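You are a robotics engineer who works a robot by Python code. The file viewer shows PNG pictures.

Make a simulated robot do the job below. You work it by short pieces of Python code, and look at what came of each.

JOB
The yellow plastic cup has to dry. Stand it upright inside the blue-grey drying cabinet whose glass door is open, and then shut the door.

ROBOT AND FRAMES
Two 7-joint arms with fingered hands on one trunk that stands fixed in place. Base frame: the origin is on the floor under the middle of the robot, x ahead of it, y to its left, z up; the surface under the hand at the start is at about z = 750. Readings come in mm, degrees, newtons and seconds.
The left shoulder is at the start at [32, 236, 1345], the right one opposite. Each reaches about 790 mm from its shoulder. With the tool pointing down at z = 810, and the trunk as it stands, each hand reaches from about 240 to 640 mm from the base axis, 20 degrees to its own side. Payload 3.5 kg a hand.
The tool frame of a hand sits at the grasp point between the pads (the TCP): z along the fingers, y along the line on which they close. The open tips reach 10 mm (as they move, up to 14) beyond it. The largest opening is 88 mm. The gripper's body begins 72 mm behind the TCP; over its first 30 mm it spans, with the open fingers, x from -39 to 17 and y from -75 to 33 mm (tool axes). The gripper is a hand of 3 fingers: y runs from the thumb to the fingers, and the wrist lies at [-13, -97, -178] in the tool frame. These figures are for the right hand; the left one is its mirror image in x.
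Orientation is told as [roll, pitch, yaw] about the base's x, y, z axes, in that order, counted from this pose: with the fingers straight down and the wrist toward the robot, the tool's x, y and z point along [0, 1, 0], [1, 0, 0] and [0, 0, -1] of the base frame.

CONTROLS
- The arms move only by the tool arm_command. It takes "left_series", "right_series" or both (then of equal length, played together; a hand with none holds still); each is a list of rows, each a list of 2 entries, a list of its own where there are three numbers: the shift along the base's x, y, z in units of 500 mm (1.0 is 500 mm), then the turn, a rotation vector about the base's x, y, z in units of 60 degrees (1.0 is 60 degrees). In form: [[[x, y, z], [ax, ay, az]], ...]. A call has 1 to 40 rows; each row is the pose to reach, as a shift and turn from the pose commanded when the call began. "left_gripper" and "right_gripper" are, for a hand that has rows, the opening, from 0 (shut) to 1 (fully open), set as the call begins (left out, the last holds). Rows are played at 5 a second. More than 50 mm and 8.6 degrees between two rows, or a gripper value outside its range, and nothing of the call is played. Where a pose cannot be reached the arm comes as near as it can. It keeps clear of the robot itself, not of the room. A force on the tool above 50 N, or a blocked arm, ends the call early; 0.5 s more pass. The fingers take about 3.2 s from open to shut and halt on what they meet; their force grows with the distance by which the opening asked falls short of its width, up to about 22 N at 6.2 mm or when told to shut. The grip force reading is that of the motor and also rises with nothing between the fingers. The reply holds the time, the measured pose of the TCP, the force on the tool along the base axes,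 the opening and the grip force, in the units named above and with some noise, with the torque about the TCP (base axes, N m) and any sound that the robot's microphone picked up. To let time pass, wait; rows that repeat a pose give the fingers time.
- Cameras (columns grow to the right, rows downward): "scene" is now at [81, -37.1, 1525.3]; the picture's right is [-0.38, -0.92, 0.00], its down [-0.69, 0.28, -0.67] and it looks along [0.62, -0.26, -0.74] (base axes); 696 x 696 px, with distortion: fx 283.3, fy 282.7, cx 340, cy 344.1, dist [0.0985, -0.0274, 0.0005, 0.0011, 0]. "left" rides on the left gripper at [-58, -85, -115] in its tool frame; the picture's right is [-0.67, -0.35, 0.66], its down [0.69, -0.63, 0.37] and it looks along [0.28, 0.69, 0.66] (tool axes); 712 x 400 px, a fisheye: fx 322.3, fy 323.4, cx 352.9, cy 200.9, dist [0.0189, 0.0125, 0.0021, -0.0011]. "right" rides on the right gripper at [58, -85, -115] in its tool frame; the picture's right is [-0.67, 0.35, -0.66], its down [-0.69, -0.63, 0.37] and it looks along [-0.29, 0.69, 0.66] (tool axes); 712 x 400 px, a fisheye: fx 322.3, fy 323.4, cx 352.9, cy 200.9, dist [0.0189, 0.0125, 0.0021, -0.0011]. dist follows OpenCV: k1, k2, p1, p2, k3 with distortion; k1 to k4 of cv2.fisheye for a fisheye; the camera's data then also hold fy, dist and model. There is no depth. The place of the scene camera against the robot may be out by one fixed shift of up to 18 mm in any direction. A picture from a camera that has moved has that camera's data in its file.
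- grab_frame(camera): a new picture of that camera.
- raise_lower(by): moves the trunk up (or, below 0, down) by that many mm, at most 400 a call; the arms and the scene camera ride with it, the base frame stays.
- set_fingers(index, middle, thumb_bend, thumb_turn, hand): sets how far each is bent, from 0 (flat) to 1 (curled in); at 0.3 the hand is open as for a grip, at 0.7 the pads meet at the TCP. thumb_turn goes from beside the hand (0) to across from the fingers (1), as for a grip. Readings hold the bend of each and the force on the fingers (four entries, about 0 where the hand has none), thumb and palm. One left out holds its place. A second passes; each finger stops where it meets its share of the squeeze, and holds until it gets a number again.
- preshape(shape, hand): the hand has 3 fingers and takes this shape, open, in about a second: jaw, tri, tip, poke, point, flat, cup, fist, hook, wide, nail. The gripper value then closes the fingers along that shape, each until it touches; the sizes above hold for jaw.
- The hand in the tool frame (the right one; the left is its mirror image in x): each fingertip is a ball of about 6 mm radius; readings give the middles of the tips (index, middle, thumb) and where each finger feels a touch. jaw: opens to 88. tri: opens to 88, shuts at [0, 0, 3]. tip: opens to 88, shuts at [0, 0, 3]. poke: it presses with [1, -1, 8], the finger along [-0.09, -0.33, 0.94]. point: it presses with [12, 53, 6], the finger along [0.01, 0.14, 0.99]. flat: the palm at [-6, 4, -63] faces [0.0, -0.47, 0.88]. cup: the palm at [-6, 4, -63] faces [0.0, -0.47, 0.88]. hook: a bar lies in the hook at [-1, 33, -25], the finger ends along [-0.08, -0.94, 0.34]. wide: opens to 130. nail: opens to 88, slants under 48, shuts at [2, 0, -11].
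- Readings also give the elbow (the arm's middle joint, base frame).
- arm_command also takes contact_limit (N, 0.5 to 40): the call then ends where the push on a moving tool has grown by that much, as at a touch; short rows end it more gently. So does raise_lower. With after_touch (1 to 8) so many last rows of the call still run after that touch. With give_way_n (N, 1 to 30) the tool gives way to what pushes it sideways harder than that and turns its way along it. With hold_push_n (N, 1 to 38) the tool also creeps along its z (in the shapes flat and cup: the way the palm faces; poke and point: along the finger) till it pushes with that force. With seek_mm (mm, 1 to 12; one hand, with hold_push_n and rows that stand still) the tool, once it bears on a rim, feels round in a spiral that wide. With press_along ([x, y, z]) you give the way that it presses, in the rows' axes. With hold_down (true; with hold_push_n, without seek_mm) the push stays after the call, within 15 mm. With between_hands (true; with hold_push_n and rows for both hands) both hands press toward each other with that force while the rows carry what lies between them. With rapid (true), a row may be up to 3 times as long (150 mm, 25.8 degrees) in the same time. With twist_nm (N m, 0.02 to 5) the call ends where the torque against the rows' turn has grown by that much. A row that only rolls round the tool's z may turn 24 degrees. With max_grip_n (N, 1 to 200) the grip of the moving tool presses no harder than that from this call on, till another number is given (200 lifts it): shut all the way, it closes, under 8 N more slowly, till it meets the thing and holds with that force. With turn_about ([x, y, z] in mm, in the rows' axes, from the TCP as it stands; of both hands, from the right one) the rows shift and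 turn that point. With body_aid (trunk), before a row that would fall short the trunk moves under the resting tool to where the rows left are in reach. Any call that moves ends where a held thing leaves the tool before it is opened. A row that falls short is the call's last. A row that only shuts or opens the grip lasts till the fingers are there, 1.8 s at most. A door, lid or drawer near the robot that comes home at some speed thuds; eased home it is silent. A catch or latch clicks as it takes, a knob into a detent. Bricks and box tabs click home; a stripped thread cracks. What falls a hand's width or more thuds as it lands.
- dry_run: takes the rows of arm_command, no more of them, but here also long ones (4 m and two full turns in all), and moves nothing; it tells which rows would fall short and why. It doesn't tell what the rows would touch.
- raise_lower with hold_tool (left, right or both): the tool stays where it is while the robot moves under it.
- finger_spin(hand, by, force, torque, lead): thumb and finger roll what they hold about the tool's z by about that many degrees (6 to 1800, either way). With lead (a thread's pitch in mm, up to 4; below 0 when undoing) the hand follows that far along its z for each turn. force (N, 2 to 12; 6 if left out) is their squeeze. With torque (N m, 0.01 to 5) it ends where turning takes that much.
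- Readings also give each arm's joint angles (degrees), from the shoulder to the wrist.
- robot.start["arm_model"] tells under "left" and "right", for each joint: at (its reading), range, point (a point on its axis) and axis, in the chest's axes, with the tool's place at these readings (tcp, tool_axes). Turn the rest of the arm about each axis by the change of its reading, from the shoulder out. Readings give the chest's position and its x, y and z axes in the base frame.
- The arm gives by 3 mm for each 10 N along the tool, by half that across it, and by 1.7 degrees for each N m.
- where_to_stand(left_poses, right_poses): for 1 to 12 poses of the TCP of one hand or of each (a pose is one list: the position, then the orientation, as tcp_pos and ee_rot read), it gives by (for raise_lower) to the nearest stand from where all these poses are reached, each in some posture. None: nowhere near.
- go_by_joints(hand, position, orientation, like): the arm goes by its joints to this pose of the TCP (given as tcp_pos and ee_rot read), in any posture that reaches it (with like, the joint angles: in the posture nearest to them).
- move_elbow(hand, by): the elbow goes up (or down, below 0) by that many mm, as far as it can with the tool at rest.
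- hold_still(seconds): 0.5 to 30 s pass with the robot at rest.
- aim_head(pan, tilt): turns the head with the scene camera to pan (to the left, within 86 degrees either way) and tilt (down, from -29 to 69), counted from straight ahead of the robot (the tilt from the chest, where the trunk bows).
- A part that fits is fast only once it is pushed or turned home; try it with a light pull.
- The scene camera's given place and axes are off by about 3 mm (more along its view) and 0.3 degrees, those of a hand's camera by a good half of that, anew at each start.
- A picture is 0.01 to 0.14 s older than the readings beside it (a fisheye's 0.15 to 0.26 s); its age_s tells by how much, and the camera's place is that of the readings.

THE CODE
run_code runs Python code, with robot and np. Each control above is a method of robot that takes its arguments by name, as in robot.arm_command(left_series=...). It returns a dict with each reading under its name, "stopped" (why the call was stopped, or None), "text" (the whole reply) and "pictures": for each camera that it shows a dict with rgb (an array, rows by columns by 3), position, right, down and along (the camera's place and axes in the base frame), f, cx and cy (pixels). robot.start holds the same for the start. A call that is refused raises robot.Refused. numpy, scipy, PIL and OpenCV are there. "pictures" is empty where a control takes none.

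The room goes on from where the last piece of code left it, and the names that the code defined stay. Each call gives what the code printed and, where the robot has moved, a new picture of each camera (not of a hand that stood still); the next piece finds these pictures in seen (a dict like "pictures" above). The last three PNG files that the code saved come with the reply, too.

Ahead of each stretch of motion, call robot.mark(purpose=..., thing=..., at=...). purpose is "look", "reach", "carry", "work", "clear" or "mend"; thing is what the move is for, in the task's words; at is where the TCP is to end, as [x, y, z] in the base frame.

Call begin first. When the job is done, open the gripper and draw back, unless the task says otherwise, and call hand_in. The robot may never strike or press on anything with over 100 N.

Request:
begin()

```text
The code runs in /workdir/runs/start0.
clock: 0.0
left_tcp_pos: [466.2, 27.6, 1156.8]
left_ee_rot: [0.0, 0.0, 0.0]
left_contact_force: [0.4, 0.3, 0.3]
left_moment: [0.01, -0.03, 0.05]
left_gripper_width: 87.5
left_finger_force: 0.0
left_shape: jaw
left_bend: [0.3, 0.3, 0.3, 0.97]
left_finger forces: [0.0, 0.0, 0.0, 0.0, 0.0, 0.1]
left_fingertips: [[-4.6, 48.6, 1.8], [9.1, 50.0, 3.4], [0.3, -50.5, 1.2]]
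left_joint angles: [78.1, 37.2, -67.0, 109.1, 84.9, -110.8, 120.5]
left_elbow: [321.2, 321.8, 1317.2]
right_tcp_pos: [350.6, -436.9, 1057.8]
right_ee_rot: [0.1, 0.1, 0.1]
right_contact_force: [0.1, 0.3, 0.6]
right_moment: [0.03, 0.01, -0.02]
right_gripper_width: 87.7
right_finger_force: 0.0
right_shape: jaw
right_bend: [0.3, 0.3, 0.3, 0.97]
right_finger forces: [0.1, 0.1, 0.0, 0.0, 0.0, 0.0]
right_fingertips: [[4.8, 48.4, 1.8], [-8.7, 49.8, 2.9], [0.0, -49.3, 0.4]]
right_joint angles: [-22.6, 101.6, -4.9, 121.7, 62.4, -35.8, 60.8]
right_elbow: [19.9, -538.2, 1381.9]
trunk travel left (down, up): [-403.0, 52.0]
chest position: [-24.1, -2.3, 1329.0]
chest axes: [[1.0, 0.0, -0.0098], [0.0, 1.0, 0.0014], [0.0098, -0.0014, 1.0]]
head pan, tilt: [-22.5, 47.5]
at 0 s; pictures: scene, right, left
```

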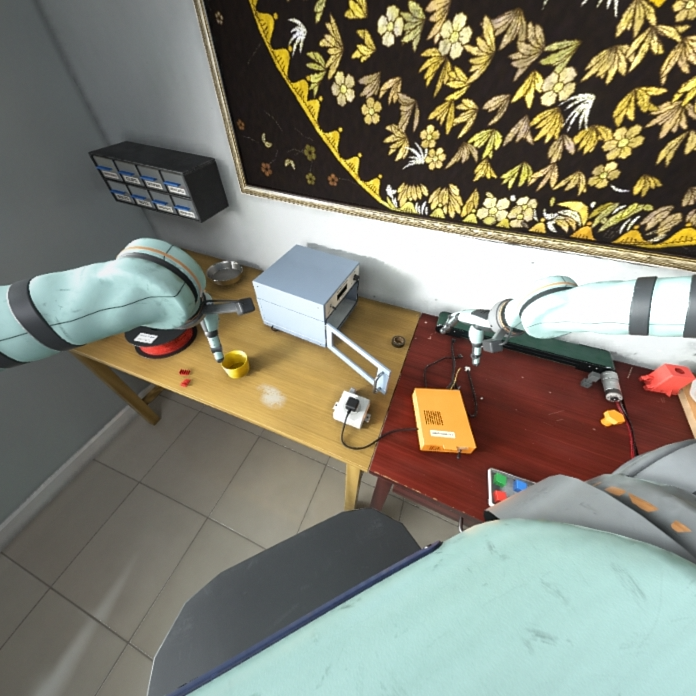

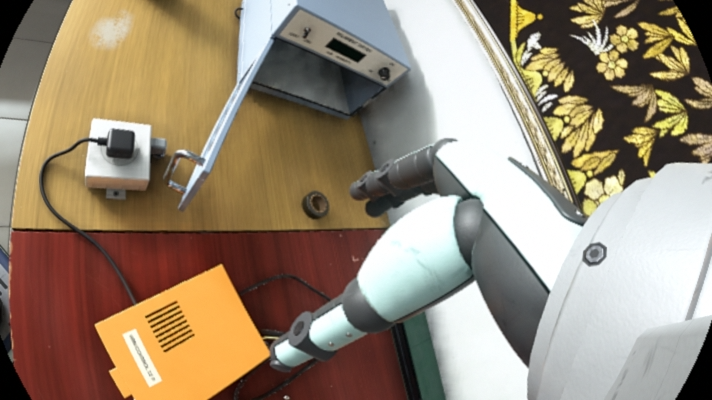

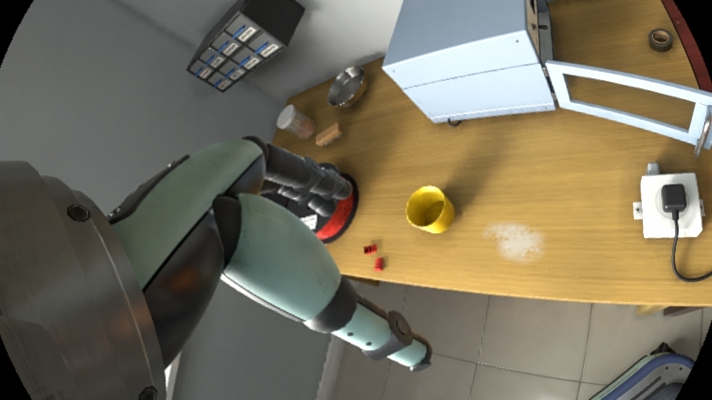

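```python
import numpy as np, cv2, json
from PIL import Image
S=robot.start
print(S.keys())
for k,p in S['pictures'].items():
    print(k,{a:(b if a!='rgb' else b.shape) for a,b in p.items()})
print(json.dumps(S['arm_model'],default=lambda o:np.array(o).tolist()))
def crop(p,x0,y0,x1,y1,s,name,grid=10):
    im=np.array(p['rgb'] if isinstance(p,dict) else p)[y0:y1,x0:x1]
    im=cv2.resize(im,None,fx=s,fy=s,interpolation=cv2.INTER_CUBIC).copy()
    if grid:
        for x in range((x0//grid+1)*grid,x1,grid):
            X=int((x-x0+0.5)*s); cv2.line(im,(X,0),(X,6),(255,0,255),1)
            if x%(2*grid)==0: cv2.putText(im,str(x),(X-12,18),0,0.4,(255,0,255),1)
        for y in range((y0//grid+1)*grid,y1,grid):
            Y=int((y-y0+0.5)*s); cv2.line(im,(0,Y),(6,Y),(255,0,255),1)
            if y%(2*grid)==0: cv2.putText(im,str(y),(8,Y+4),0,0.4,(255,0,255),1)
    Image.fromarray(im).save(name)
P0=S['pictures']
crop(P0['scene'],200,230,420,440,5,'a.png')
crop(P0['right'],140,0,440,230,4,'b.png')
crop(P0['left'],370,0,712,260,3.5,'c.png')
```

```text
dict_keys(['stopped', 'text', 'clock', 'left_tcp_pos', 'left_ee_rot', 'left_contact_force', 'left_moment', 'left_gripper_width', 'left_finger_force', 'left_shape', 'left_bend', 'left_finger forces', 'left_fingertips', 'left_joint angles', 'left_elbow', 'right_tcp_pos', 'right_ee_rot', 'right_contact_force', 'right_moment', 'right_gripper_width', 'right_finger_force', 'right_shape', 'right_bend', 'right_finger forces', 'right_fingertips', 'right_joint angles', 'right_elbow', 'trunk travel left (down, up)', 'chest position', 'chest axes', 'head pan, tilt', 'pictures', 'arm_model'])
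scene {'position': array([  81. ,  -37.1, 1525.3]), 'right': array([-0.383 , -0.9237,  0.0025]), 'down': array([-0.6872,  0.2832, -0.669 ]), 'along': array([ 0.6173, -0.2579, -0.7433]), 'f': 283.3, 'cx': 340.0, 'cy': 344.1, 'fy': 282.7, 'dist': array([ 0.0985, -0.0274,  0.0005,  0.0011,  0.    ]), 'model': 'radial', 'age_s': 0.123, 'rgb': (696, 696, 3)}
right {'position': array([ 266.6, -379.6, 1174.4]), 'right': array([ 0.3503, -0.6707,  0.6539]), 'down': array([-0.6286, -0.6858, -0.3669]), 'along': array([ 0.6944, -0.2824, -0.6618]), 'f': 322.3, 'cx': 352.9, 'cy': 200.9, 'fy': 323.4, 'dist': array([ 0.0189,  0.0125,  0.0021, -0.0011]), 'model': 'fisheye', 'age_s': 0.177, 'rgb': (400, 712, 3)}
left {'position': array([ 381.8,  -29.4, 1272.9]), 'right': array([-0.3491, -0.6692, -0.656 ]), 'down': array([-0.6299,  0.6859, -0.3644]), 'along': array([ 0.6938,  0.286 , -0.661 ]), 'f': 322.3, 'cx': 352.9, 'cy': 200.9, 'fy': 323.4, 'dist': array([ 0.0189,  0.0125,  0.0021, -0.0011]), 'model': 'fisheye', 'age_s': 0.18, 'rgb': (400, 712, 3)}
{"left": {"at": [78.11, 37.23, -67.05, 109.15, 84.87, -110.82, 120.47], "range": [[-66.0, 170.0], [-23.0, 147.0], [-147.0, 147.0], [2.0, 144.0], [-164.0, 164.0], [-164.0, 164.0], [-172.0, 172.0]], "point": [[37.9, 174.9, 0.9], [57.3, 237.6, 16.0], [140.4, 272.3, 8.5], [345.5, 326.8, -7.5], [380.3, 237.5, -2.6], [393.1, 44.1, 11.6], [426.6, 44.0, -32.0]], "axis": [[0.0005, -0.9558, -0.2942], [0.2046, -0.2879, 0.9356], [-0.9195, -0.3844, 0.0828], [-0.0574, -0.0769, -0.9954], [-0.0659, 0.9951, -0.0731], [-0.8966, 0.4388, -0.0599], [-0.6101, 0.0014, 0.7923]], "slides": [false, false, false, false, false, false, false], "tcp": [491.8, 31.1, -165.2], "tool_axes": [[-0.0002, 1.0, -0.0019], [1.0, 0.0002, 0.0105], [0.0105, -0.0019, -0.9999]]}, "right":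 {"at": [-22.63, 101.64, -4.92, 121.67, 62.41, -35.77, 60.82], "range": [[-66.0, 170.0], [-23.0, 147.0], [-147.0, 147.0], [2.0, 144.0], [-164.0, 164.0], [-164.0, 164.0], [-172.0, 172.0]], "point": [[37.9, -171.1, 1.4], [30.2, -238.1, 3.0], [26.8, -326.3, 22.0], [44.5, -536.0, 53.5], [128.0, -525.1, 7.4], [278.6, -446.8, -87.3], [312.1, -446.8, -130.9]], "axis": [[-0.0005, -0.9549, 0.2969], [-0.9236, 0.1143, 0.366], [-0.0376, -0.9769, 0.2102], [0.4595, 0.1699, 0.8718], [0.775, 0.4029, -0.487], [0.9049, -0.4206, 0.0651], [0.6098, 0.0002, -0.7926]], "slides": [false, false, false, false, false, false, false], "tcp": [377.2, -434.2, -264.1], "tool_axes": [[-0.0018, 1.0, -0.0011], [0.9999, 0.0018, 0.01], [0.01, -0.0011, -1.0]]}}
at 0 s; pictures: a.png, b.png, c.png
```

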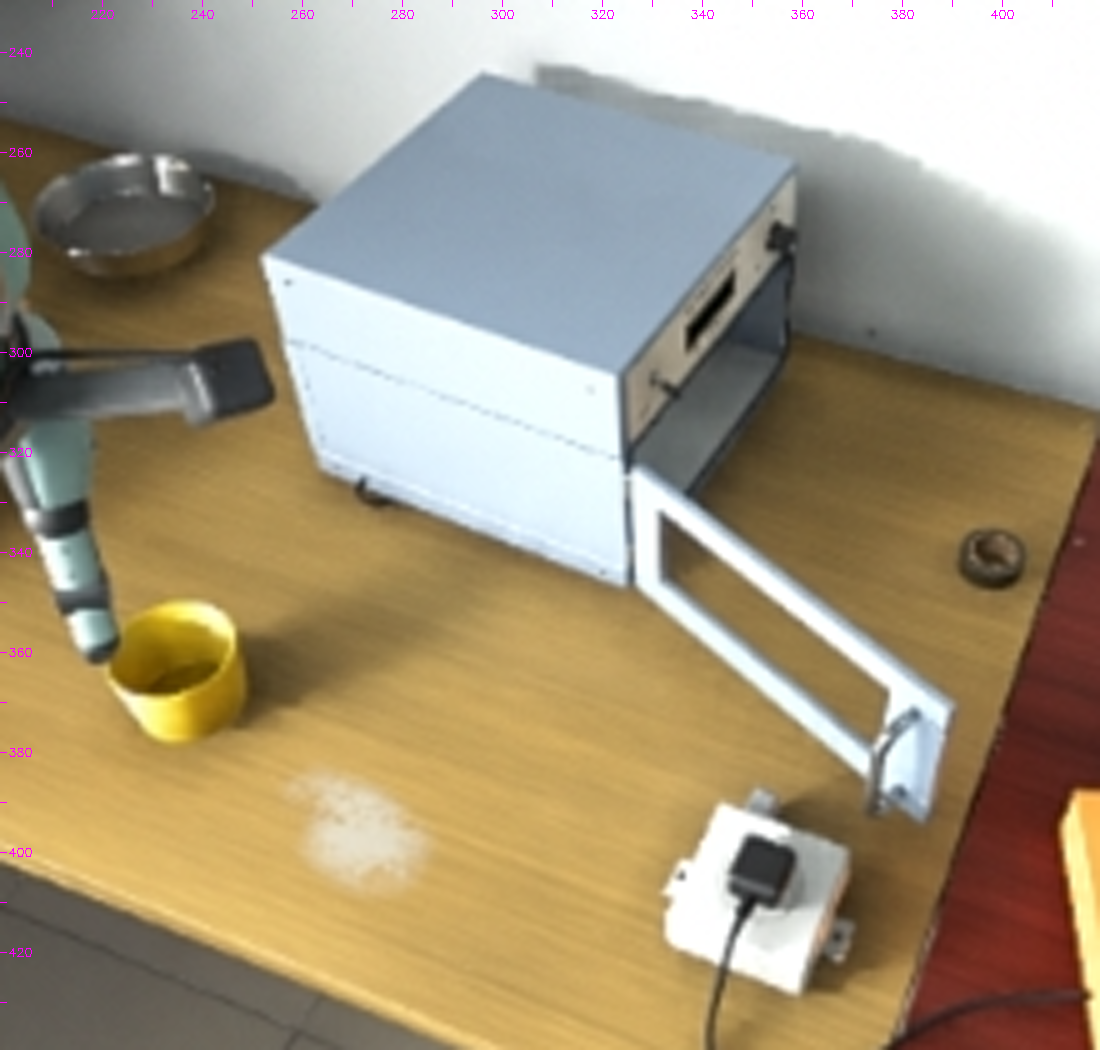

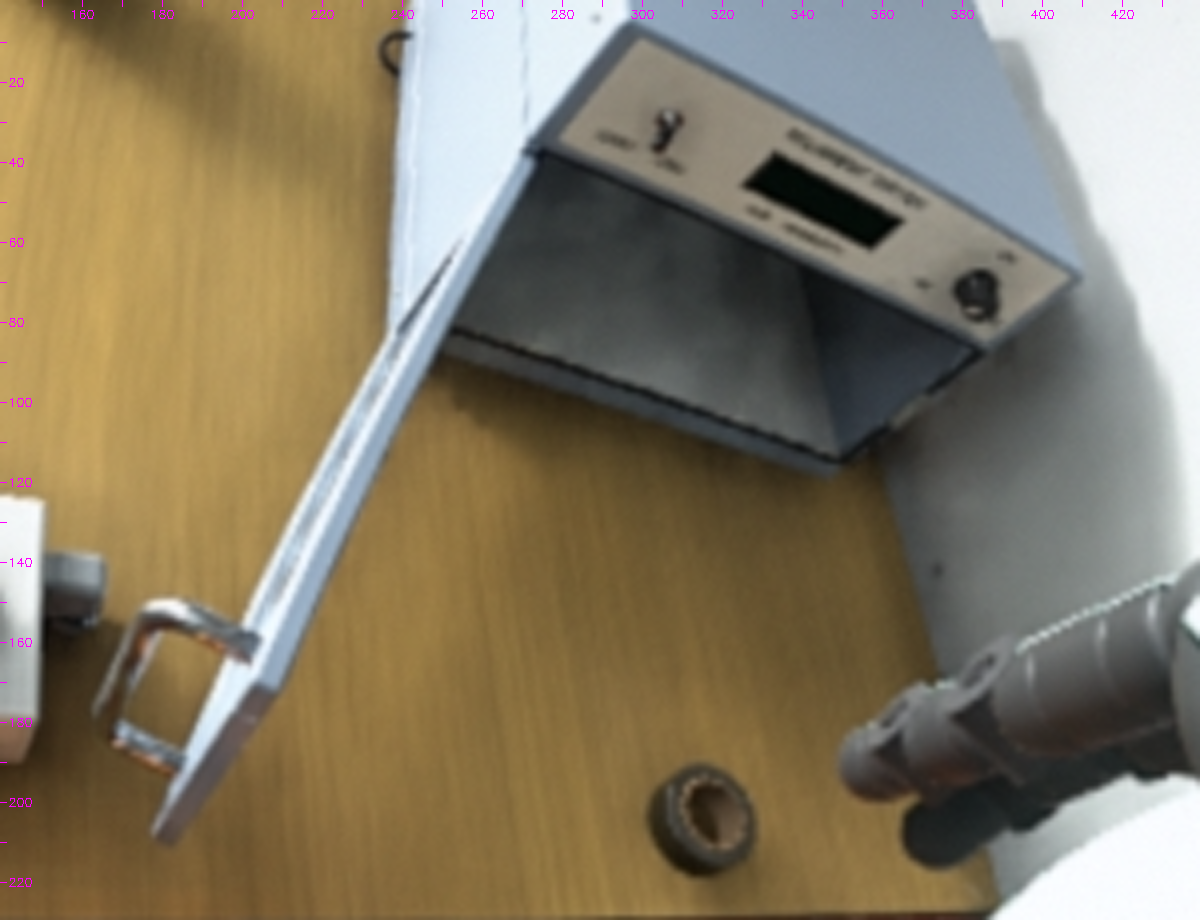

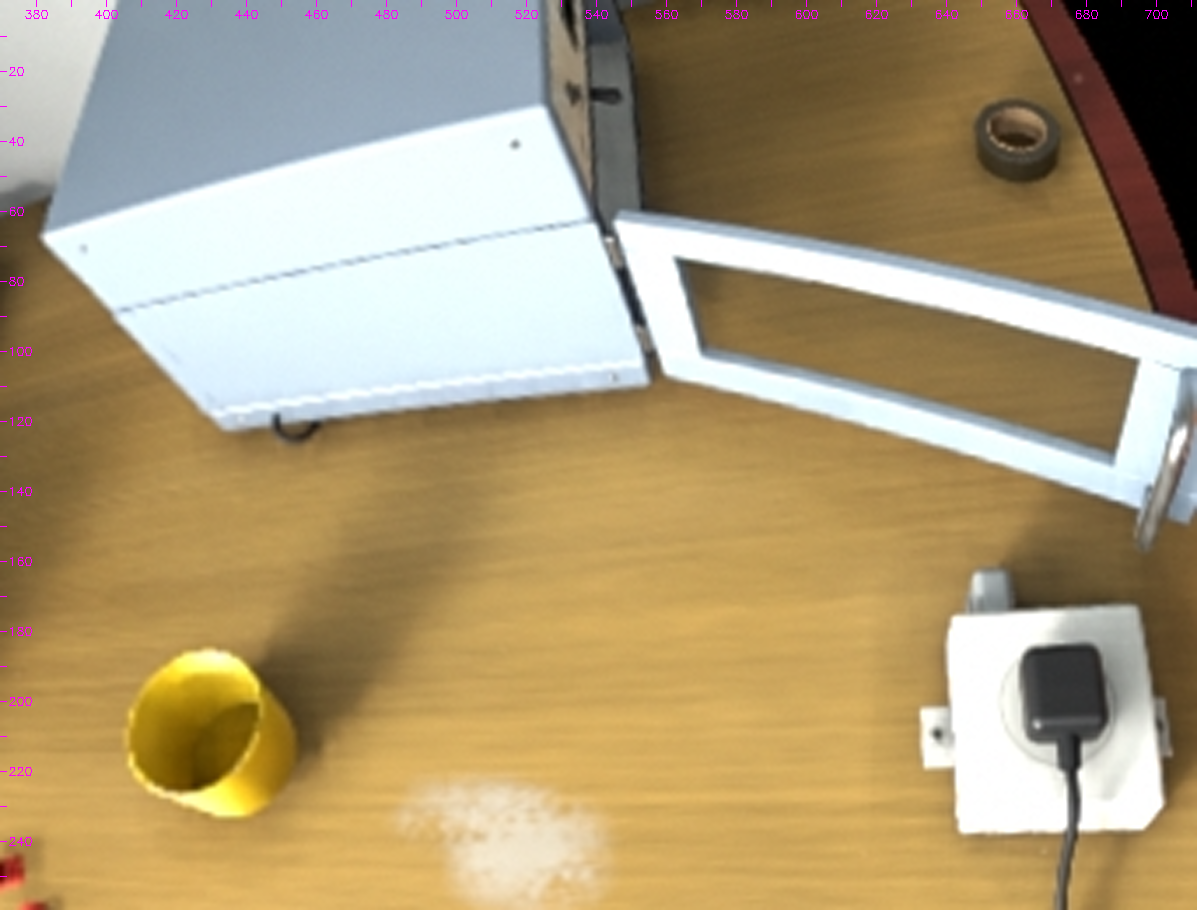

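```python
def KD(p):
    K=np.array([[p['f'],0,p['cx']],[0,p['fy'],p['cy']],[0,0,1.]]); return K,np.array(p['dist'],float)
def Rcam(p): return np.array([p['right'],p['down'],p['along']],float)
def ray(p,uv):
    K,D=KD(p); pt=np.array(uv,float).reshape(-1,1,2)
    if p['model']=='fisheye': n=cv2.fisheye.undistortPoints(pt,K,D)
    else: n=cv2.undistortPointsIter(pt,K,D,None,None,(cv2.TERM_CRITERIA_COUNT|cv2.TERM_CRITERIA_EPS,100,1e-9))
    n=n.reshape(-1,2); d=np.c_[n,np.ones(len(n))]@Rcam(p); d/=np.linalg.norm(d,axis=1)[:,None]
    return d[0] if np.ndim(uv)==1 else d
def proj(p,X):
    K,D=KD(p); X=np.array(X,float); c=((X.reshape(-1,3)-p['position'])@Rcam(p).T).reshape(-1,1,3)
    if p['model']=='fisheye':
        c=c.reshape(-1,3); r=np.hypot(c[:,0],c[:,1]); th=np.arctan2(r,c[:,2]); td=th*(1+D[0]*th**2+D[1]*th**4+D[2]*th**6+D[3]*th**8)
        uv=np.c_[K[0,0]*td*c[:,0]/np.maximum(r,1e-9)+K[0,2],K[1,1]*td*c[:,1]/np.maximum(r,1e-9)+K[1,2]]
    else: uv=cv2.projectPoints(c,np.zeros(3),np.zeros(3),K,D)[0].reshape(-1,2)
    return uv[0] if X.ndim==1 else uv
def onz(p,uv,z):
    d=ray(p,uv); o=np.array(p['position']); 
    return o+d*((z-o[2])/d[2]) if d.ndim==1 else o+d*((z-o[2])/d[:,2])[:,None]
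def tri(obs):
    A=np.zeros((3,3));b=np.zeros(3)
    for p,uv in obs:
        d=ray(p,uv);M=np.eye(3)-np.outer(d,d);A+=M;b+=M@p['position']
    X=np.linalg.solve(A,b)
    return X.round(1),[ (proj(p,X)-uv).round(1).tolist() for p,uv in obs]
np.set_printoptions(suppress=True,precision=2,linewidth=160)
sc,rc,lc=P0['scene'],P0['right'],P0['left']
a=lambda x,y:(sc,np.array([200+x/5-.5,230+y/5-.5]))
b=lambda x,y:(rc,np.array([140+x/4-.5,y/4-.5]))
c=lambda x,y:(lc,np.array([370+x/3.5-.5,y/3.5-.5]))
pts={
'top front near':[a(620,373),b(630,24),c(541,106)],
'top front far':[a(797,163),b(1083,275)],
'top back near':[a(262,258),c(42,235)],
'bot back near':[a(322,470),c(226,431)],
'bot front near':[a(628,587),c(650,384)],
'bot front far':[a(787,360),b(835,476)],
'seam front near':[a(625,459),b(527,148),c(592,221)],
'door top tip':[a(953,707),b(268,688)],
'door bot tip':[a(925,823),b(162,842),c(1190,523)],
'door top hinge':[a(637,467),b(532,158),c(617,214)],
'door bot hinge':[a(637,585),c(664,374)],
'tape':[a(994,550),b(712,812),c(1017,128)],
'cup top':[a(173,648),c(194,721)],
'plug':[a(762,864),c(1063,685)],
'knob':[a(783,238),b(977,297)],
}
for k,v in pts.items(): print(k,*tri(v))
print(onz(*a(1097,410),750),onz(*a(905,1010),750),onz(*a(790,335),750),onz(*b(995,910),750),onz(*b(878,460),750))
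print(onz(*a(0,850),750),onz(*a(500,1045),750))
```

```text
top front near [ 711.1 -247.3  956.7] [[0.6, 3.3], [4.7, -2.2], [-2.4, -0.6]]
top front far [ 901.5 -450.2  948.1] [[-0.8, 1.4], [2.8, -0.0]]
top back near [988.2 -77.4 911.9] [[1.0, 0.4], [-1.6, 0.3]]
bot back near [745.8 -61.8 921.4] [[-0.8, 0.9], [0.3, -2.3]]
bot front near [ 675.9 -229.7  812.7] [[-0.6, 1.2], [-0.1, -2.6]]
bot front far [ 905.  -454.4  754.3] [[-0.7, 2.4], [4.3, -1.1]]
seam front near [ 707.1 -246.6  888.2] [[0.7, 3.2], [4.5, -2.5], [-1.8, -0.5]]
door top tip [ 453.8 -345.6  888.7] [[1.0, 3.1], [6.0, -6.0]]
door bot tip [ 447.  -342.2  782.4] [[2.0, 2.8], [1.6, -5.3], [-1.5, -1.9]]
door top hinge [ 696.5 -252.6  891.6] [[1.1, 2.5], [3.3, -2.3], [-2.3, -0.0]]
door bot hinge [ 667.9 -233.7  821.9] [[-0.5, 1.1], [-0.2, -2.4]]
tape [ 630.3 -495.8  777.3] [[1.1, 2.7], [3.6, -3.5], [-1.1, -0.2]]
cup top [662.2  39.5 897.1] [[1.0, 0.1], [-1.7, 0.6]]
plug [ 438.2 -220.7  840.1] [[-0.5, 0.6], [0.5, -1.7]]
knob [ 863.6 -423.3  913.4] [[-0.9, 1.9], [3.6, -0.4]]
[ 767.92 -671.57  750.  ] [ 370.04 -284.07  750.  ] [ 952.47 -482.36  750.  ] [ 733.87 -661.92  750.  ] [ 941.65 -463.06  750.  ]
[677.7 179.7 750. ] [438.61 -64.37 750.  ]
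at 0 s; pictures: none, as the robot has not moved
```

```python
def avg(cam,n=6):
    ps=[robot.grab_frame(camera=cam)['pictures'][cam] for i in range(n)]
    p=dict(ps[-1]); p['rgb']=np.clip(np.mean([q['rgb'].astype(float) for q in ps],0),0,255).astype(np.uint8)
    for k in ['position','right','down','along']: p[k]=np.mean([q[k] for q in ps],0)
    return p
sc,rc,lc=avg('scene'),avg('right'),avg('left')
for p in (sc,rc,lc): print(p['position'],p['along'])
crop(sc,205,335,265,395,16,'a.png',5)
crop(lc,395,175,465,245,14,'b.png',5)
crop(rc,230,0,420,130,6,'c.png',5)
```

```text
[  81.   -37.1 1525.3] [ 0.62 -0.26 -0.74]
[ 266.6 -379.6 1174.4] [ 0.69 -0.28 -0.66]
[ 381.8  -29.4 1272.9] [ 0.69  0.29 -0.66]
at 0 s; pictures: a.png, b.png, c.png
```

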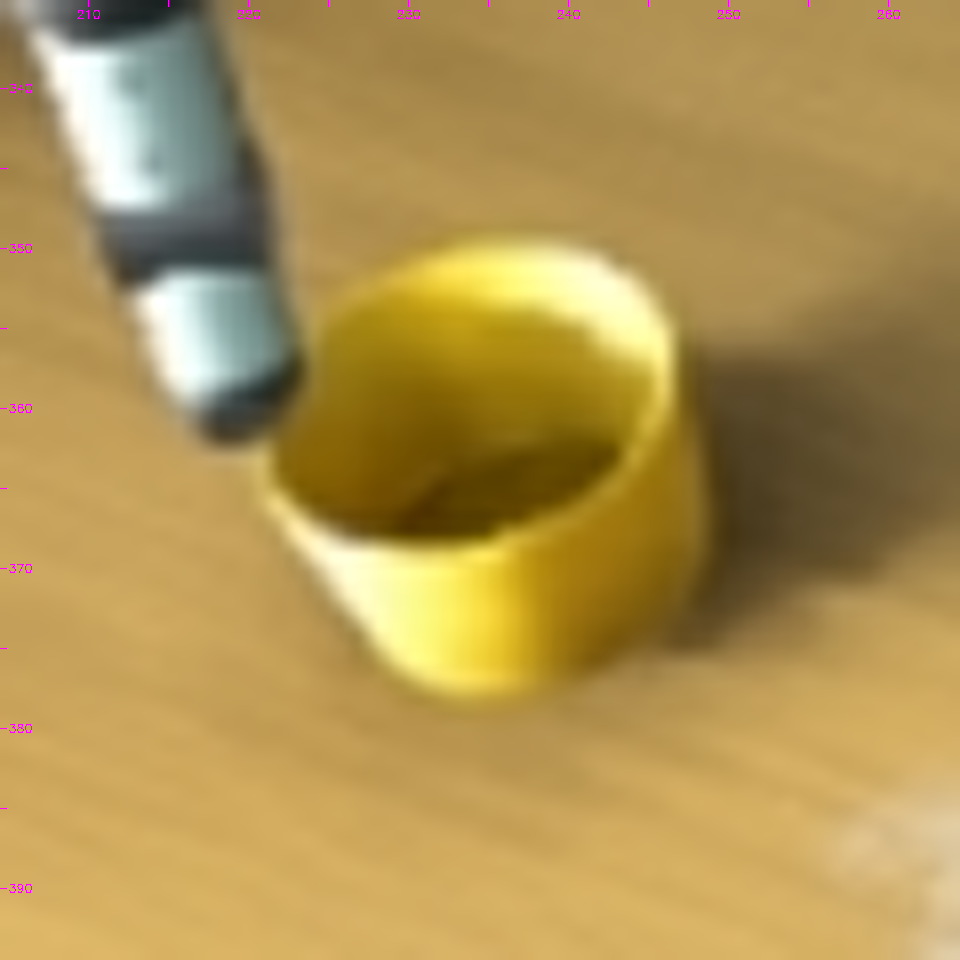

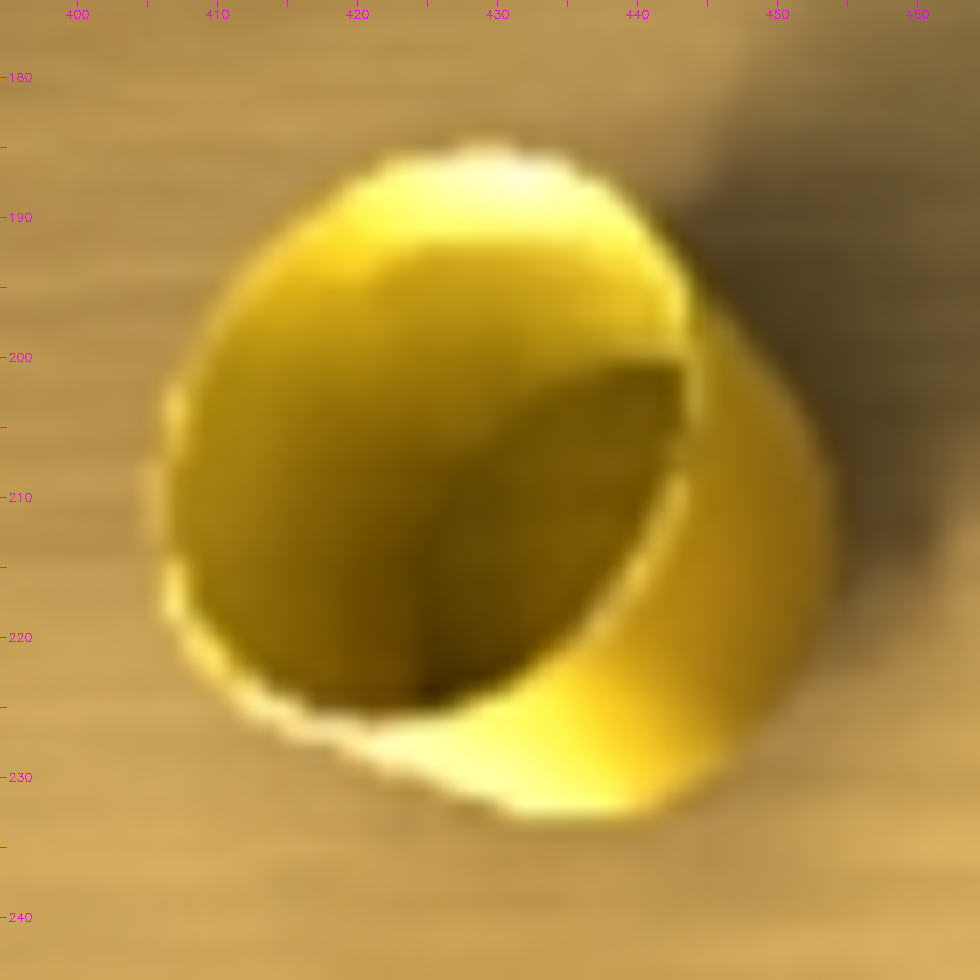

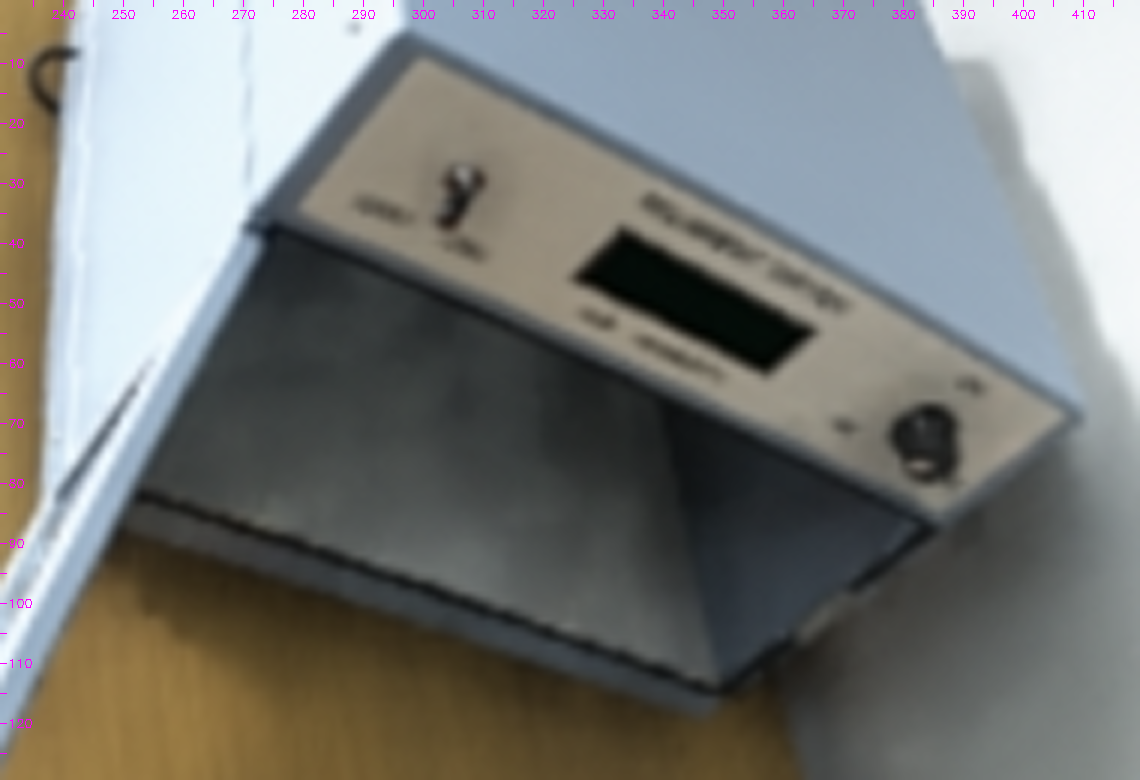

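```python
from scipy.spatial.transform import Rotation as Ro
from scipy.optimize import least_squares
R0=np.array([[0,1,0],[1,0,0],[0,0,-1.]]).T
def Rtool(rpy): return Ro.from_euler('xyz',rpy,degrees=True).as_matrix()@R0
def rpy_of(R): return Ro.from_matrix(R@R0.T).as_euler('xyz',degrees=True)
for h in ('left','right'):
    T=np.array(S[h+'_tcp_pos']);R=Rtool(S[h+'_ee_rot'])
    for t in S[h+'_fingertips']:
        X=T+R@np.array(t); print(h,X,proj(sc,X),proj(lc if h=='left' else rc,X))
crop(sc,425,295,525,375,11,'a.png',5)
crop(sc,310,310,400,400,11,'b.png',5)
crop(rc,150,120,260,220,10,'c.png',5)
```

```text
left [ 514.8   23.  1155. ] [218.6  325.96] [345.67 192.39]
left [ 516.2   36.7 1153.4] [210.81 328.06] [331.42 208.04]
left [ 415.7   27.9 1155.6] [222.96 366.2 ] [420.17 353.93]
right [ 398.99 -432.01 1055.92] [447.41 336.88] [359.96 194.25]
right [ 400.41 -445.51 1054.8 ] [451.93 335.15] [374.62 209.31]
right [ 301.3  -436.99 1057.49] [480.28 367.96] [288.07 353.26]
at 0 s; pictures: a.png, b.png, c.png
```

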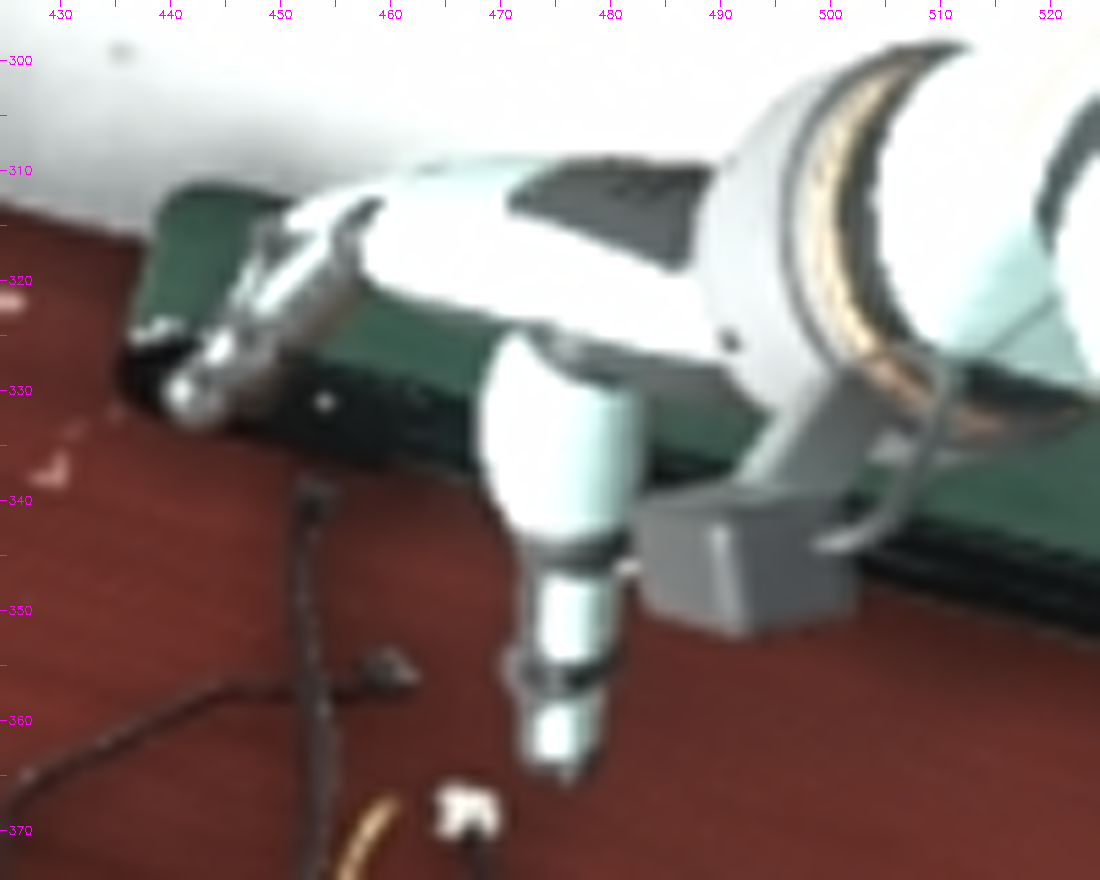

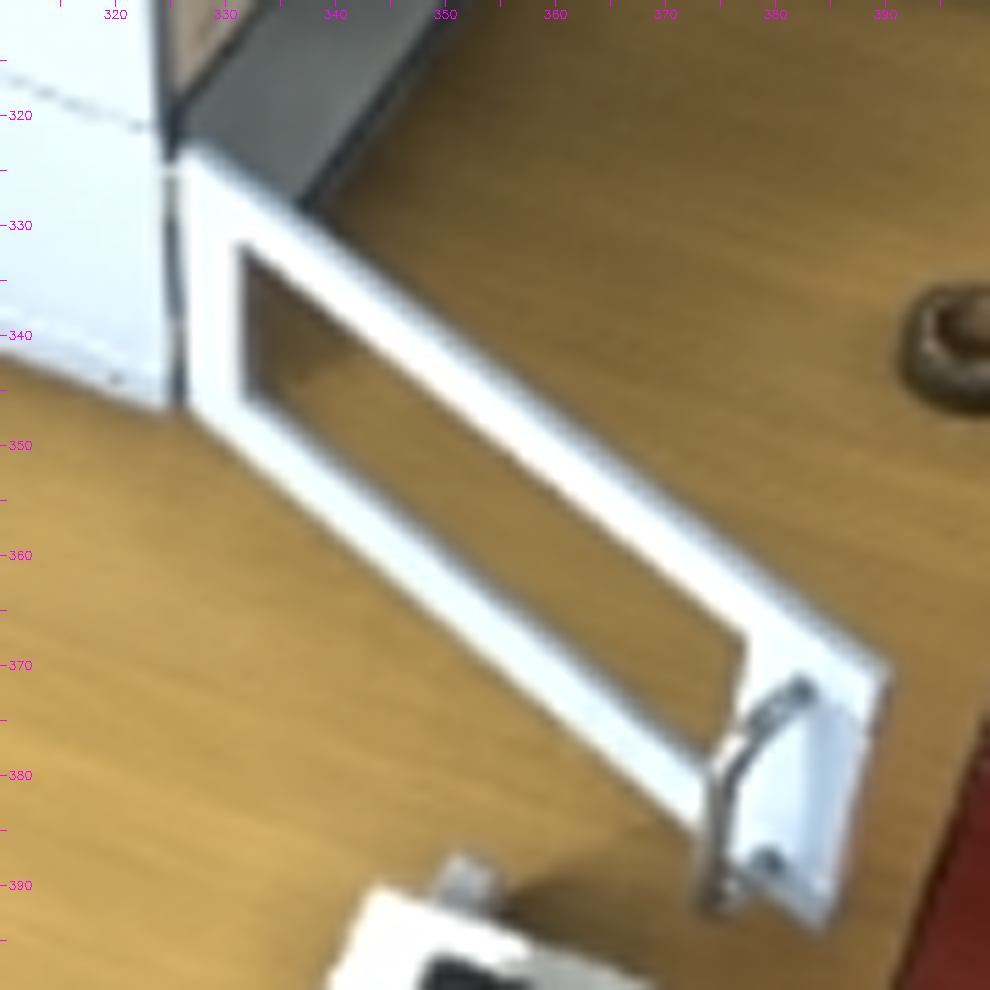

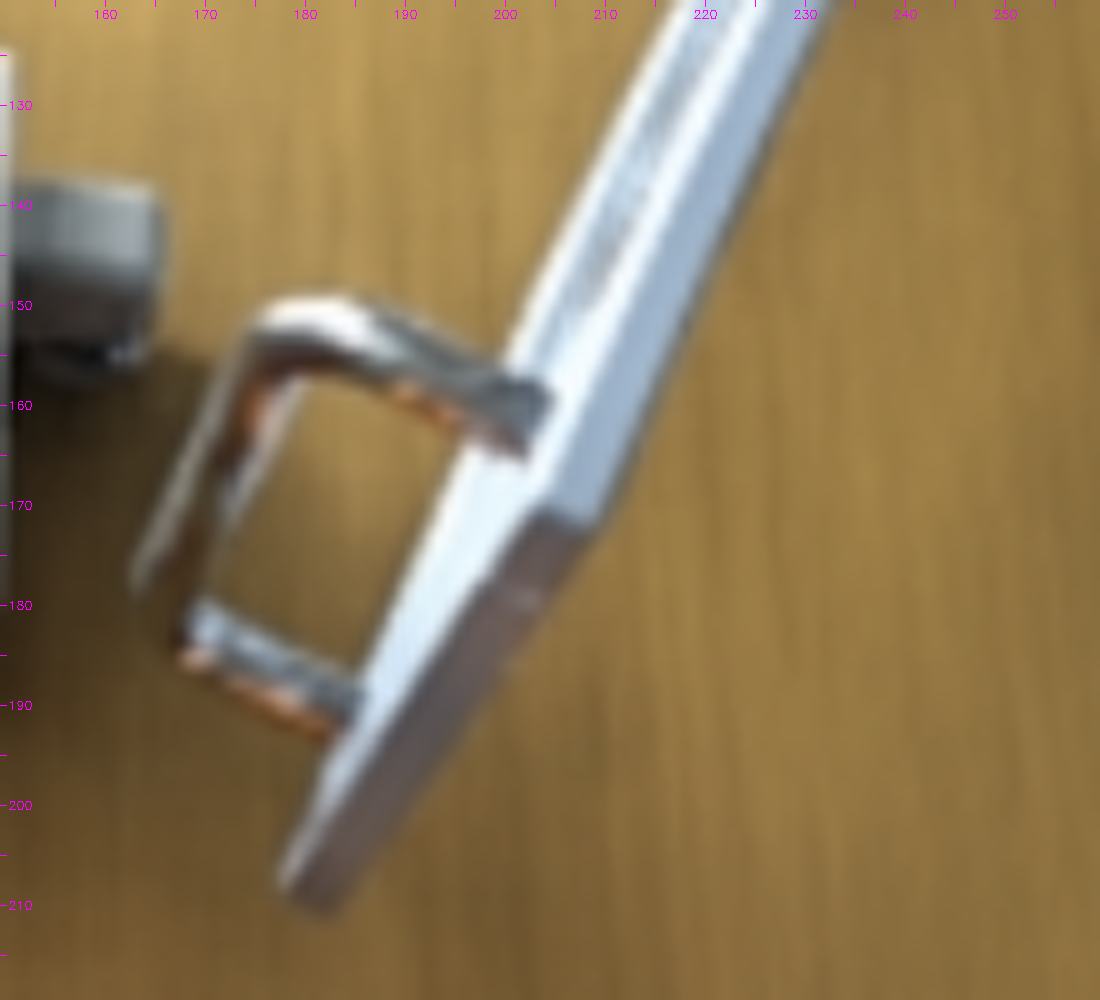

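```python
def adj(p,dt,dr):
    q=dict(p); q['position']=np.array(p['position'])+dt
    R=Ro.from_rotvec(np.radians(dr)).as_matrix()
    for k in ('right','down','along'): q[k]=R@np.array(p[k])
    return q
def px(x0,y0,s): return lambda x,y: np.array([x0+x/s-.5,y0+y/s-.5])
A=px(200,230,5);B=px(140,0,4);C=px(370,0,3.5);B2=px(230,0,6);A2=px(310,310,11);B3=px(150,120,10)
names=['ox','oy','yaw','W','D','zb','zs','zt','dx','dy','dang','dL','dz0','dz1']
x0=np.array([710,-250,-46,280,260,755,888,950,700,-255,200,270,770,890.])
def model(m):
    ox,oy,yaw,W,D,zb,zs,zt,dx,dy,da,dL,dz0,dz1=m
    u=np.array([np.cos(np.radians(yaw)),np.sin(np.radians(yaw)),0]); v=np.array([-u[1],u[0],0])
    P=lambda a,b,z: np.array([ox,oy,z])+a*u+b*v
    e=np.array([np.cos(np.radians(da)),np.sin(np.radians(da)),0])
    Q=lambda a,z: np.array([dx,dy,z])+a*e
    return dict(tfn=P(0,0,zt),tff=P(W,0,zt),tbn=P(0,D,zt),tbf=P(W,D,zt),bbn=P(0,D,zb),bfn=P(0,0,zb),bff=P(W,0,zb),sfn=P(0,0,zs),sff=P(W,0,zs),sbn=P(0,D,zs),
      dth=Q(0,dz1),dbh=Q(0,dz0),dtt=Q(dL,dz1),dbt=Q(dL,dz0))
obs=[('tfn',0,A(620,373)),('tfn',1,B2(405,31)),('tfn',2,C(541,106)),
('tff',0,A(797,163)),('tff',1,B2(1087,412)),('tbn',0,A(262,258)),('tbn',2,C(42,235)),('tbf',0,A(483,71)),
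('bbn',0,A(322,470)),('bbn',2,C(226,431)),('bfn',0,A2(172,411)),('bfn',2,C(650,384)),('bff',1,B2(712,716)),
('sfn',0,A2(163,132)),('sfn',1,B2(247,218)),('sfn',2,C(592,221)),('sbn',0,A(288,341)),('sbn',2,C(116,312)),('sff',1,B2(942,528)),
('dth',0,A2(180,152)),('dth',2,C(615,219)),('dbh',0,A2(189,405)),('dbh',2,C(664,374)),
('dtt',0,A2(884,686)),('dtt',1,B3(543,505)),('dbt',0,A2(820,932)),('dbt',1,B3(275,885)),('dbt',2,C(1190,523))]
tips=[(np.array([415.7,27.9,1155.6]),(218.8,358.5)),(np.array([398.99,-432.01,1055.92]),(442.3,330.5)),(np.array([301.3,-436.99,1057.49]),(475.4,362.6))]
free={'tape':[(0,A(994,550)),(1,B(712,812)),(2,C(1017,128))],'knobtip':[(0,A(790,238)),(1,B2(926,466))]}
def unpack(x):
    cams=[adj(p,x[14+6*i:17+6*i],x[17+6*i:20+6*i]) for i,p in enumerate((sc,rc,lc))]
    return model(x[:14]),cams
def res(x):
    M,cams=unpack(x); r=[]
    for k,i,uv in obs: r+=list((proj(cams[i],M[k])-uv)/0.6)
    for X,uv in tips: r+=list((proj(cams[0],X)-uv)/0.9)
    for i,uv in free['tape']: r+=list((proj(cams[i],x[32:35])-uv)/0.6)
    r+=list(x[14:17]/10)+list(x[17:20]/0.3)+list(x[20:23]/1.8)+list(x[23:26]/0.2)+list(x[26:29]/1.8)+list(x[29:32]/0.2)
    return np.array(r)
sol=least_squares(res,np.r_[x0,np.zeros(18),630,-495,770],loss='soft_l1')
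x=sol.x; sd=np.sqrt(np.diag(np.linalg.inv(sol.jac.T@sol.jac)))
for n,v,s in zip(names,x,sd): print(n,round(v,1),round(s,1))
print(x[14:32].reshape(3,6),x[32:])
M,cams=unpack(x)
for k,i,uv in obs: print(k,i,(proj(cams[i],M[k])-uv).round(1),end='; ')
print()
for k,v in M.items(): print(k,v)
```

```text
ox 701.5 3.9
oy -247.6 1.8
yaw -49.0 0.3
W 266.7 3.0
D 264.9 2.6
zb 762.8 5.0
zs 887.5 3.8
zt 957.3 3.4
dx 688.4 3.9
dy -250.2 1.9
dang 200.8 0.3
dL 263.2 2.2
dz0 778.4 4.4
dz1 892.1 3.7
[[-13.21  -3.64  -4.06  -0.     0.17   0.15]
 [  0.22  -0.61   2.11  -0.1   -0.08  -0.17]
 [ -0.26  -0.7   -1.84  -0.05   0.14  -0.03]] [ 626.87 -499.16  773.03]
tfn 0 [-0.6  0.9]; tfn 1 [-0.3 -0.3]; tfn 2 [ 0.8 -0.1]; tff 0 [-0.  -0.7]; tff 1 [0.8 0.3]; tbn 0 [ 0.2 -0.3]; tbn 2 [-0.1  0.4]; tbf 0 [-0.2  0.1]; bbn 0 [0.2 0. ]; bbn 2 [ 0.1 -0.3]; bfn 0 [0.1 0.1]; bfn 2 [-0.3 -0.4]; bff 1 [-1.2 -0. ]; sfn 0 [-0.5  0.1]; sfn 1 [ 1.2 -0.1]; sfn 2 [-0.2 -0.2]; sbn 0 [-0.3 -0. ]; sbn 2 [0.3 0.3]; sff 1 [-0.3  0.3]; dth 0 [ 0.1 -0.3]; dth 2 [-0.4  0.4]; dbh 0 [0.4 0.1]; dbh 2 [ 0.3 -0.2]; dtt 0 [-0.3 -0. ]; dtt 1 [-0.8 -0.6]; dbt 0 [ 0.6 -0.1]; dbt 1 [0.7 1. ]; dbt 2 [-0.1 -0.1]; 
tfn [ 701.5  -247.64  957.29]
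tff [ 876.59 -448.79  957.29]
tbn [901.32 -73.72 957.29]
tbf [1076.4  -274.88  957.29]
bbn [901.32 -73.72 762.85]
bfn [ 701.5  -247.64  762.85]
bff [ 876.59 -448.79  762.85]
sfn [ 701.5  -247.64  887.5 ]
sff [ 876.59 -448.79  887.5 ]
sbn [901.32 -73.72 887.5 ]
dth [ 688.44 -250.2   892.14]
dbh [ 688.44 -250.2   778.44]
dtt [ 442.38 -343.75  892.14]
dbt [ 442.38 -343.75  778.44]
at 0 s; pictures: none, as the robot has not moved
```

```python
SC,RC,LC=cams
xs=x.copy()
ox,oy,yaw=x[:3]; U=np.array([np.cos(np.radians(yaw)),np.sin(np.radians(yaw)),0]); V=np.array([-U[1],U[0],0]); O=np.array([ox,oy,0]); Z=np.array([0,0,1.])
def cab(X): X=np.array(X)-O; return np.stack([X@U,X@V,X@Z],-1)
def W_(a,b,z): return O+a*U+b*V+z*Z
def onplane(p,uv,X0,n):
    d=ray(p,uv);o=np.array(p['position']);return o+d*((X0-o)@n/(d@n))
for n,uv in dict(sillfar=B2(722,688),sillnear=B2(140,490),ceilfar=B2(915,524),ceilnear=B2(280,240),catch_top=B2(850,592),catch_bot=B2(800,638),switch=B2(463,178),knob=B2(926,436)).items():
    print(n,cab(onplane(RC,uv,O,V)))
print('knob tip',cab(tri([(SC,A(790,238)),(RC,B2(926,466))])[0]))
print('switch tip',cab(tri([(SC,A(680,392)),(RC,B2(450,222)),(LC,C(620,96))])[0]))
print('handle top base',tri([(SC,A2(803,690)),(RC,B3(535,420))]))
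print('handle bot base',tri([(SC,A2(770,862)),(RC,B3(350,715))]))
print('handle top corner',tri([(SC,A2(735,765)),(RC,B3(275,335))]))
print('handle bot corner',tri([(SC,A2(714,900)),(RC,B3(170,620)),(LC,C(1145,540))]))
# cup
Ac=px(205,335,16);Cc=px(395,175,14)
rimS=[Ac(*p) for p in [(530,240),(600,256),(655,300),(677,350),(665,420),(625,485),(560,530),(480,555),(400,557),(320,535),(275,505),(263,465),(330,322),(420,262)]]
rimL=[Cc(*p) for p in [(490,145),(570,162),(640,205),(685,275),(700,370),(688,490),(650,575),(590,650),(500,705),(400,738),(320,740),(240,712),(175,640),(150,520),(165,390),(215,295),(300,212),(390,160)]]
botS=[Ac(*p) for p in [(390,665),(440,690),(500,697),(570,682),(640,645),(690,585),(710,520)]]
botL=[Cc(*p) for p in [(540,823),(630,822),(700,790),(770,720),(820,640),(838,550),(830,470)]]
def circ_res(p,uvs,c,z,r):
    X=onz(p,np.array(uvs),z); return np.hypot(X[:,0]-c[0],X[:,1]-c[1])-r
for zt in (745,750,755,760):
    f=lambda q: np.r_[circ_res(SC,rimS,q[:2],q[2],q[3])/2,circ_res(LC,rimL,q[:2],q[2],q[3]),circ_res(SC,botS,q[:2],zt,q[4])/2,circ_res(LC,botL,q[:2],zt,q[4])]
    s=least_squares(f,[700,50,820,37,33]); print(zt,s.x,np.sqrt(np.mean(s.fun**2)))
print('wall/table',onz(SC,A(1097,410),750),onz(SC,A(790,335),750),onz(SC,A(0,120),750),onz(RC,B(995,910),750),onz(RC,B(878,460),750))
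print('corner',tri([(SC,A(1097,410)),(RC,B(997,910))]))
print('front edge',onz(SC,A(0,850),750),onz(SC,A(500,1045),750))
```

```text
sillfar [260.59   0.   779.64]
sillnear [ 22.96   0.   779.  ]
ceilfar [256.5   -0.   885.03]
ceilnear [ 10.16   0.   883.88]
catch_top [263.22   0.   846.02]
catch_bot [265.88   0.   817.  ]
switch [ 40.84  -0.   925.47]
knob [227.04  -0.   918.37]
knob tip [225.02 -14.51 919.  ]
switch tip [ 33.05 -25.33 927.8 ]
handle top base (array([ 461.5, -334.7,  871.7]), [[-0.1, -0.2], [-0.4, 0.4]])
handle bot base (array([ 461.4, -334.7,  791.2]), [[-0.0, -0.0], [-0.1, 0.1]])
handle top corner (array([ 447.4, -308.3,  870.1]), [[-0.0, 0.0], [0.0, -0.1]])
handle bot corner (array([ 450.4, -311.1,  799.3]), [[-0.0, 0.4], [0.8, -0.6], [0.2, -0.1]])
745 [729.01  53.25 801.88  41.46  34.35] 0.8566112852688951
750 [726.2   52.64 805.51  41.16  34.54] 0.7175958863972808
755 [723.42  52.03 809.08  40.86  34.76] 0.6133552445969918
760 [720.69  51.42 812.61  40.57  35.01] 0.5645167089670279
wall/table [ 748.66 -668.47  750.  ] [ 930.66 -479.94  750.  ] [1519.83  105.67  750.  ] [ 737.49 -666.89  750.  ] [ 947.39 -467.11  750.  ]
corner (array([ 770.5, -688.2,  723.1]), [[-0.2, 0.4], [0.8, -0.1]])
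front edge [657.14 175.96 750.  ] [420.81 -66.91 750.  ]
at 0 s; pictures: none, as the robot has not moved
```

```python
def Rside(head,pitch,roll=0):
    h,p=np.radians([head,pitch])
    z=np.array([np.cos(h)*np.cos(p),np.sin(h)*np.cos(p),-np.sin(p)]); y=np.array([np.sin(h),-np.cos(h),0]); xx=np.cross(y,z)
    return np.c_[xx,y,z]@Ro.from_euler('z',roll,degrees=True).as_matrix()
def pose(X,R): return [float(v) for v in np.r_[X,rpy_of(R)]]
cup=np.array([724,52,790.])
for hd in (40,55,70):
  for pt in (15,25):
    r1=robot.where_to_stand(right_poses=[pose(cup,Rside(hd,pt))])
    r2=robot.where_to_stand(right_poses=[pose(W_(140,65,820),Rside(hd,pt))])
    print(hd,pt,r1['text'][:200],'|',r2['text'][:200])
print(r1)
```

```text
40 15 by: -400.0 | by: -400.0
40 25 by: -400.0 | by: -400.0
55 15 by: -400.0 | by: -400.0
55 25 by: -400.0 | by: -400.0
70 15 by: -400.0 | by: None
70 25 by: -400.0 | by: None
{'stopped': None, 'text': 'by: -400.0', 'by': -400.0, 'pictures': {}}
at 0 s; pictures: scene
```

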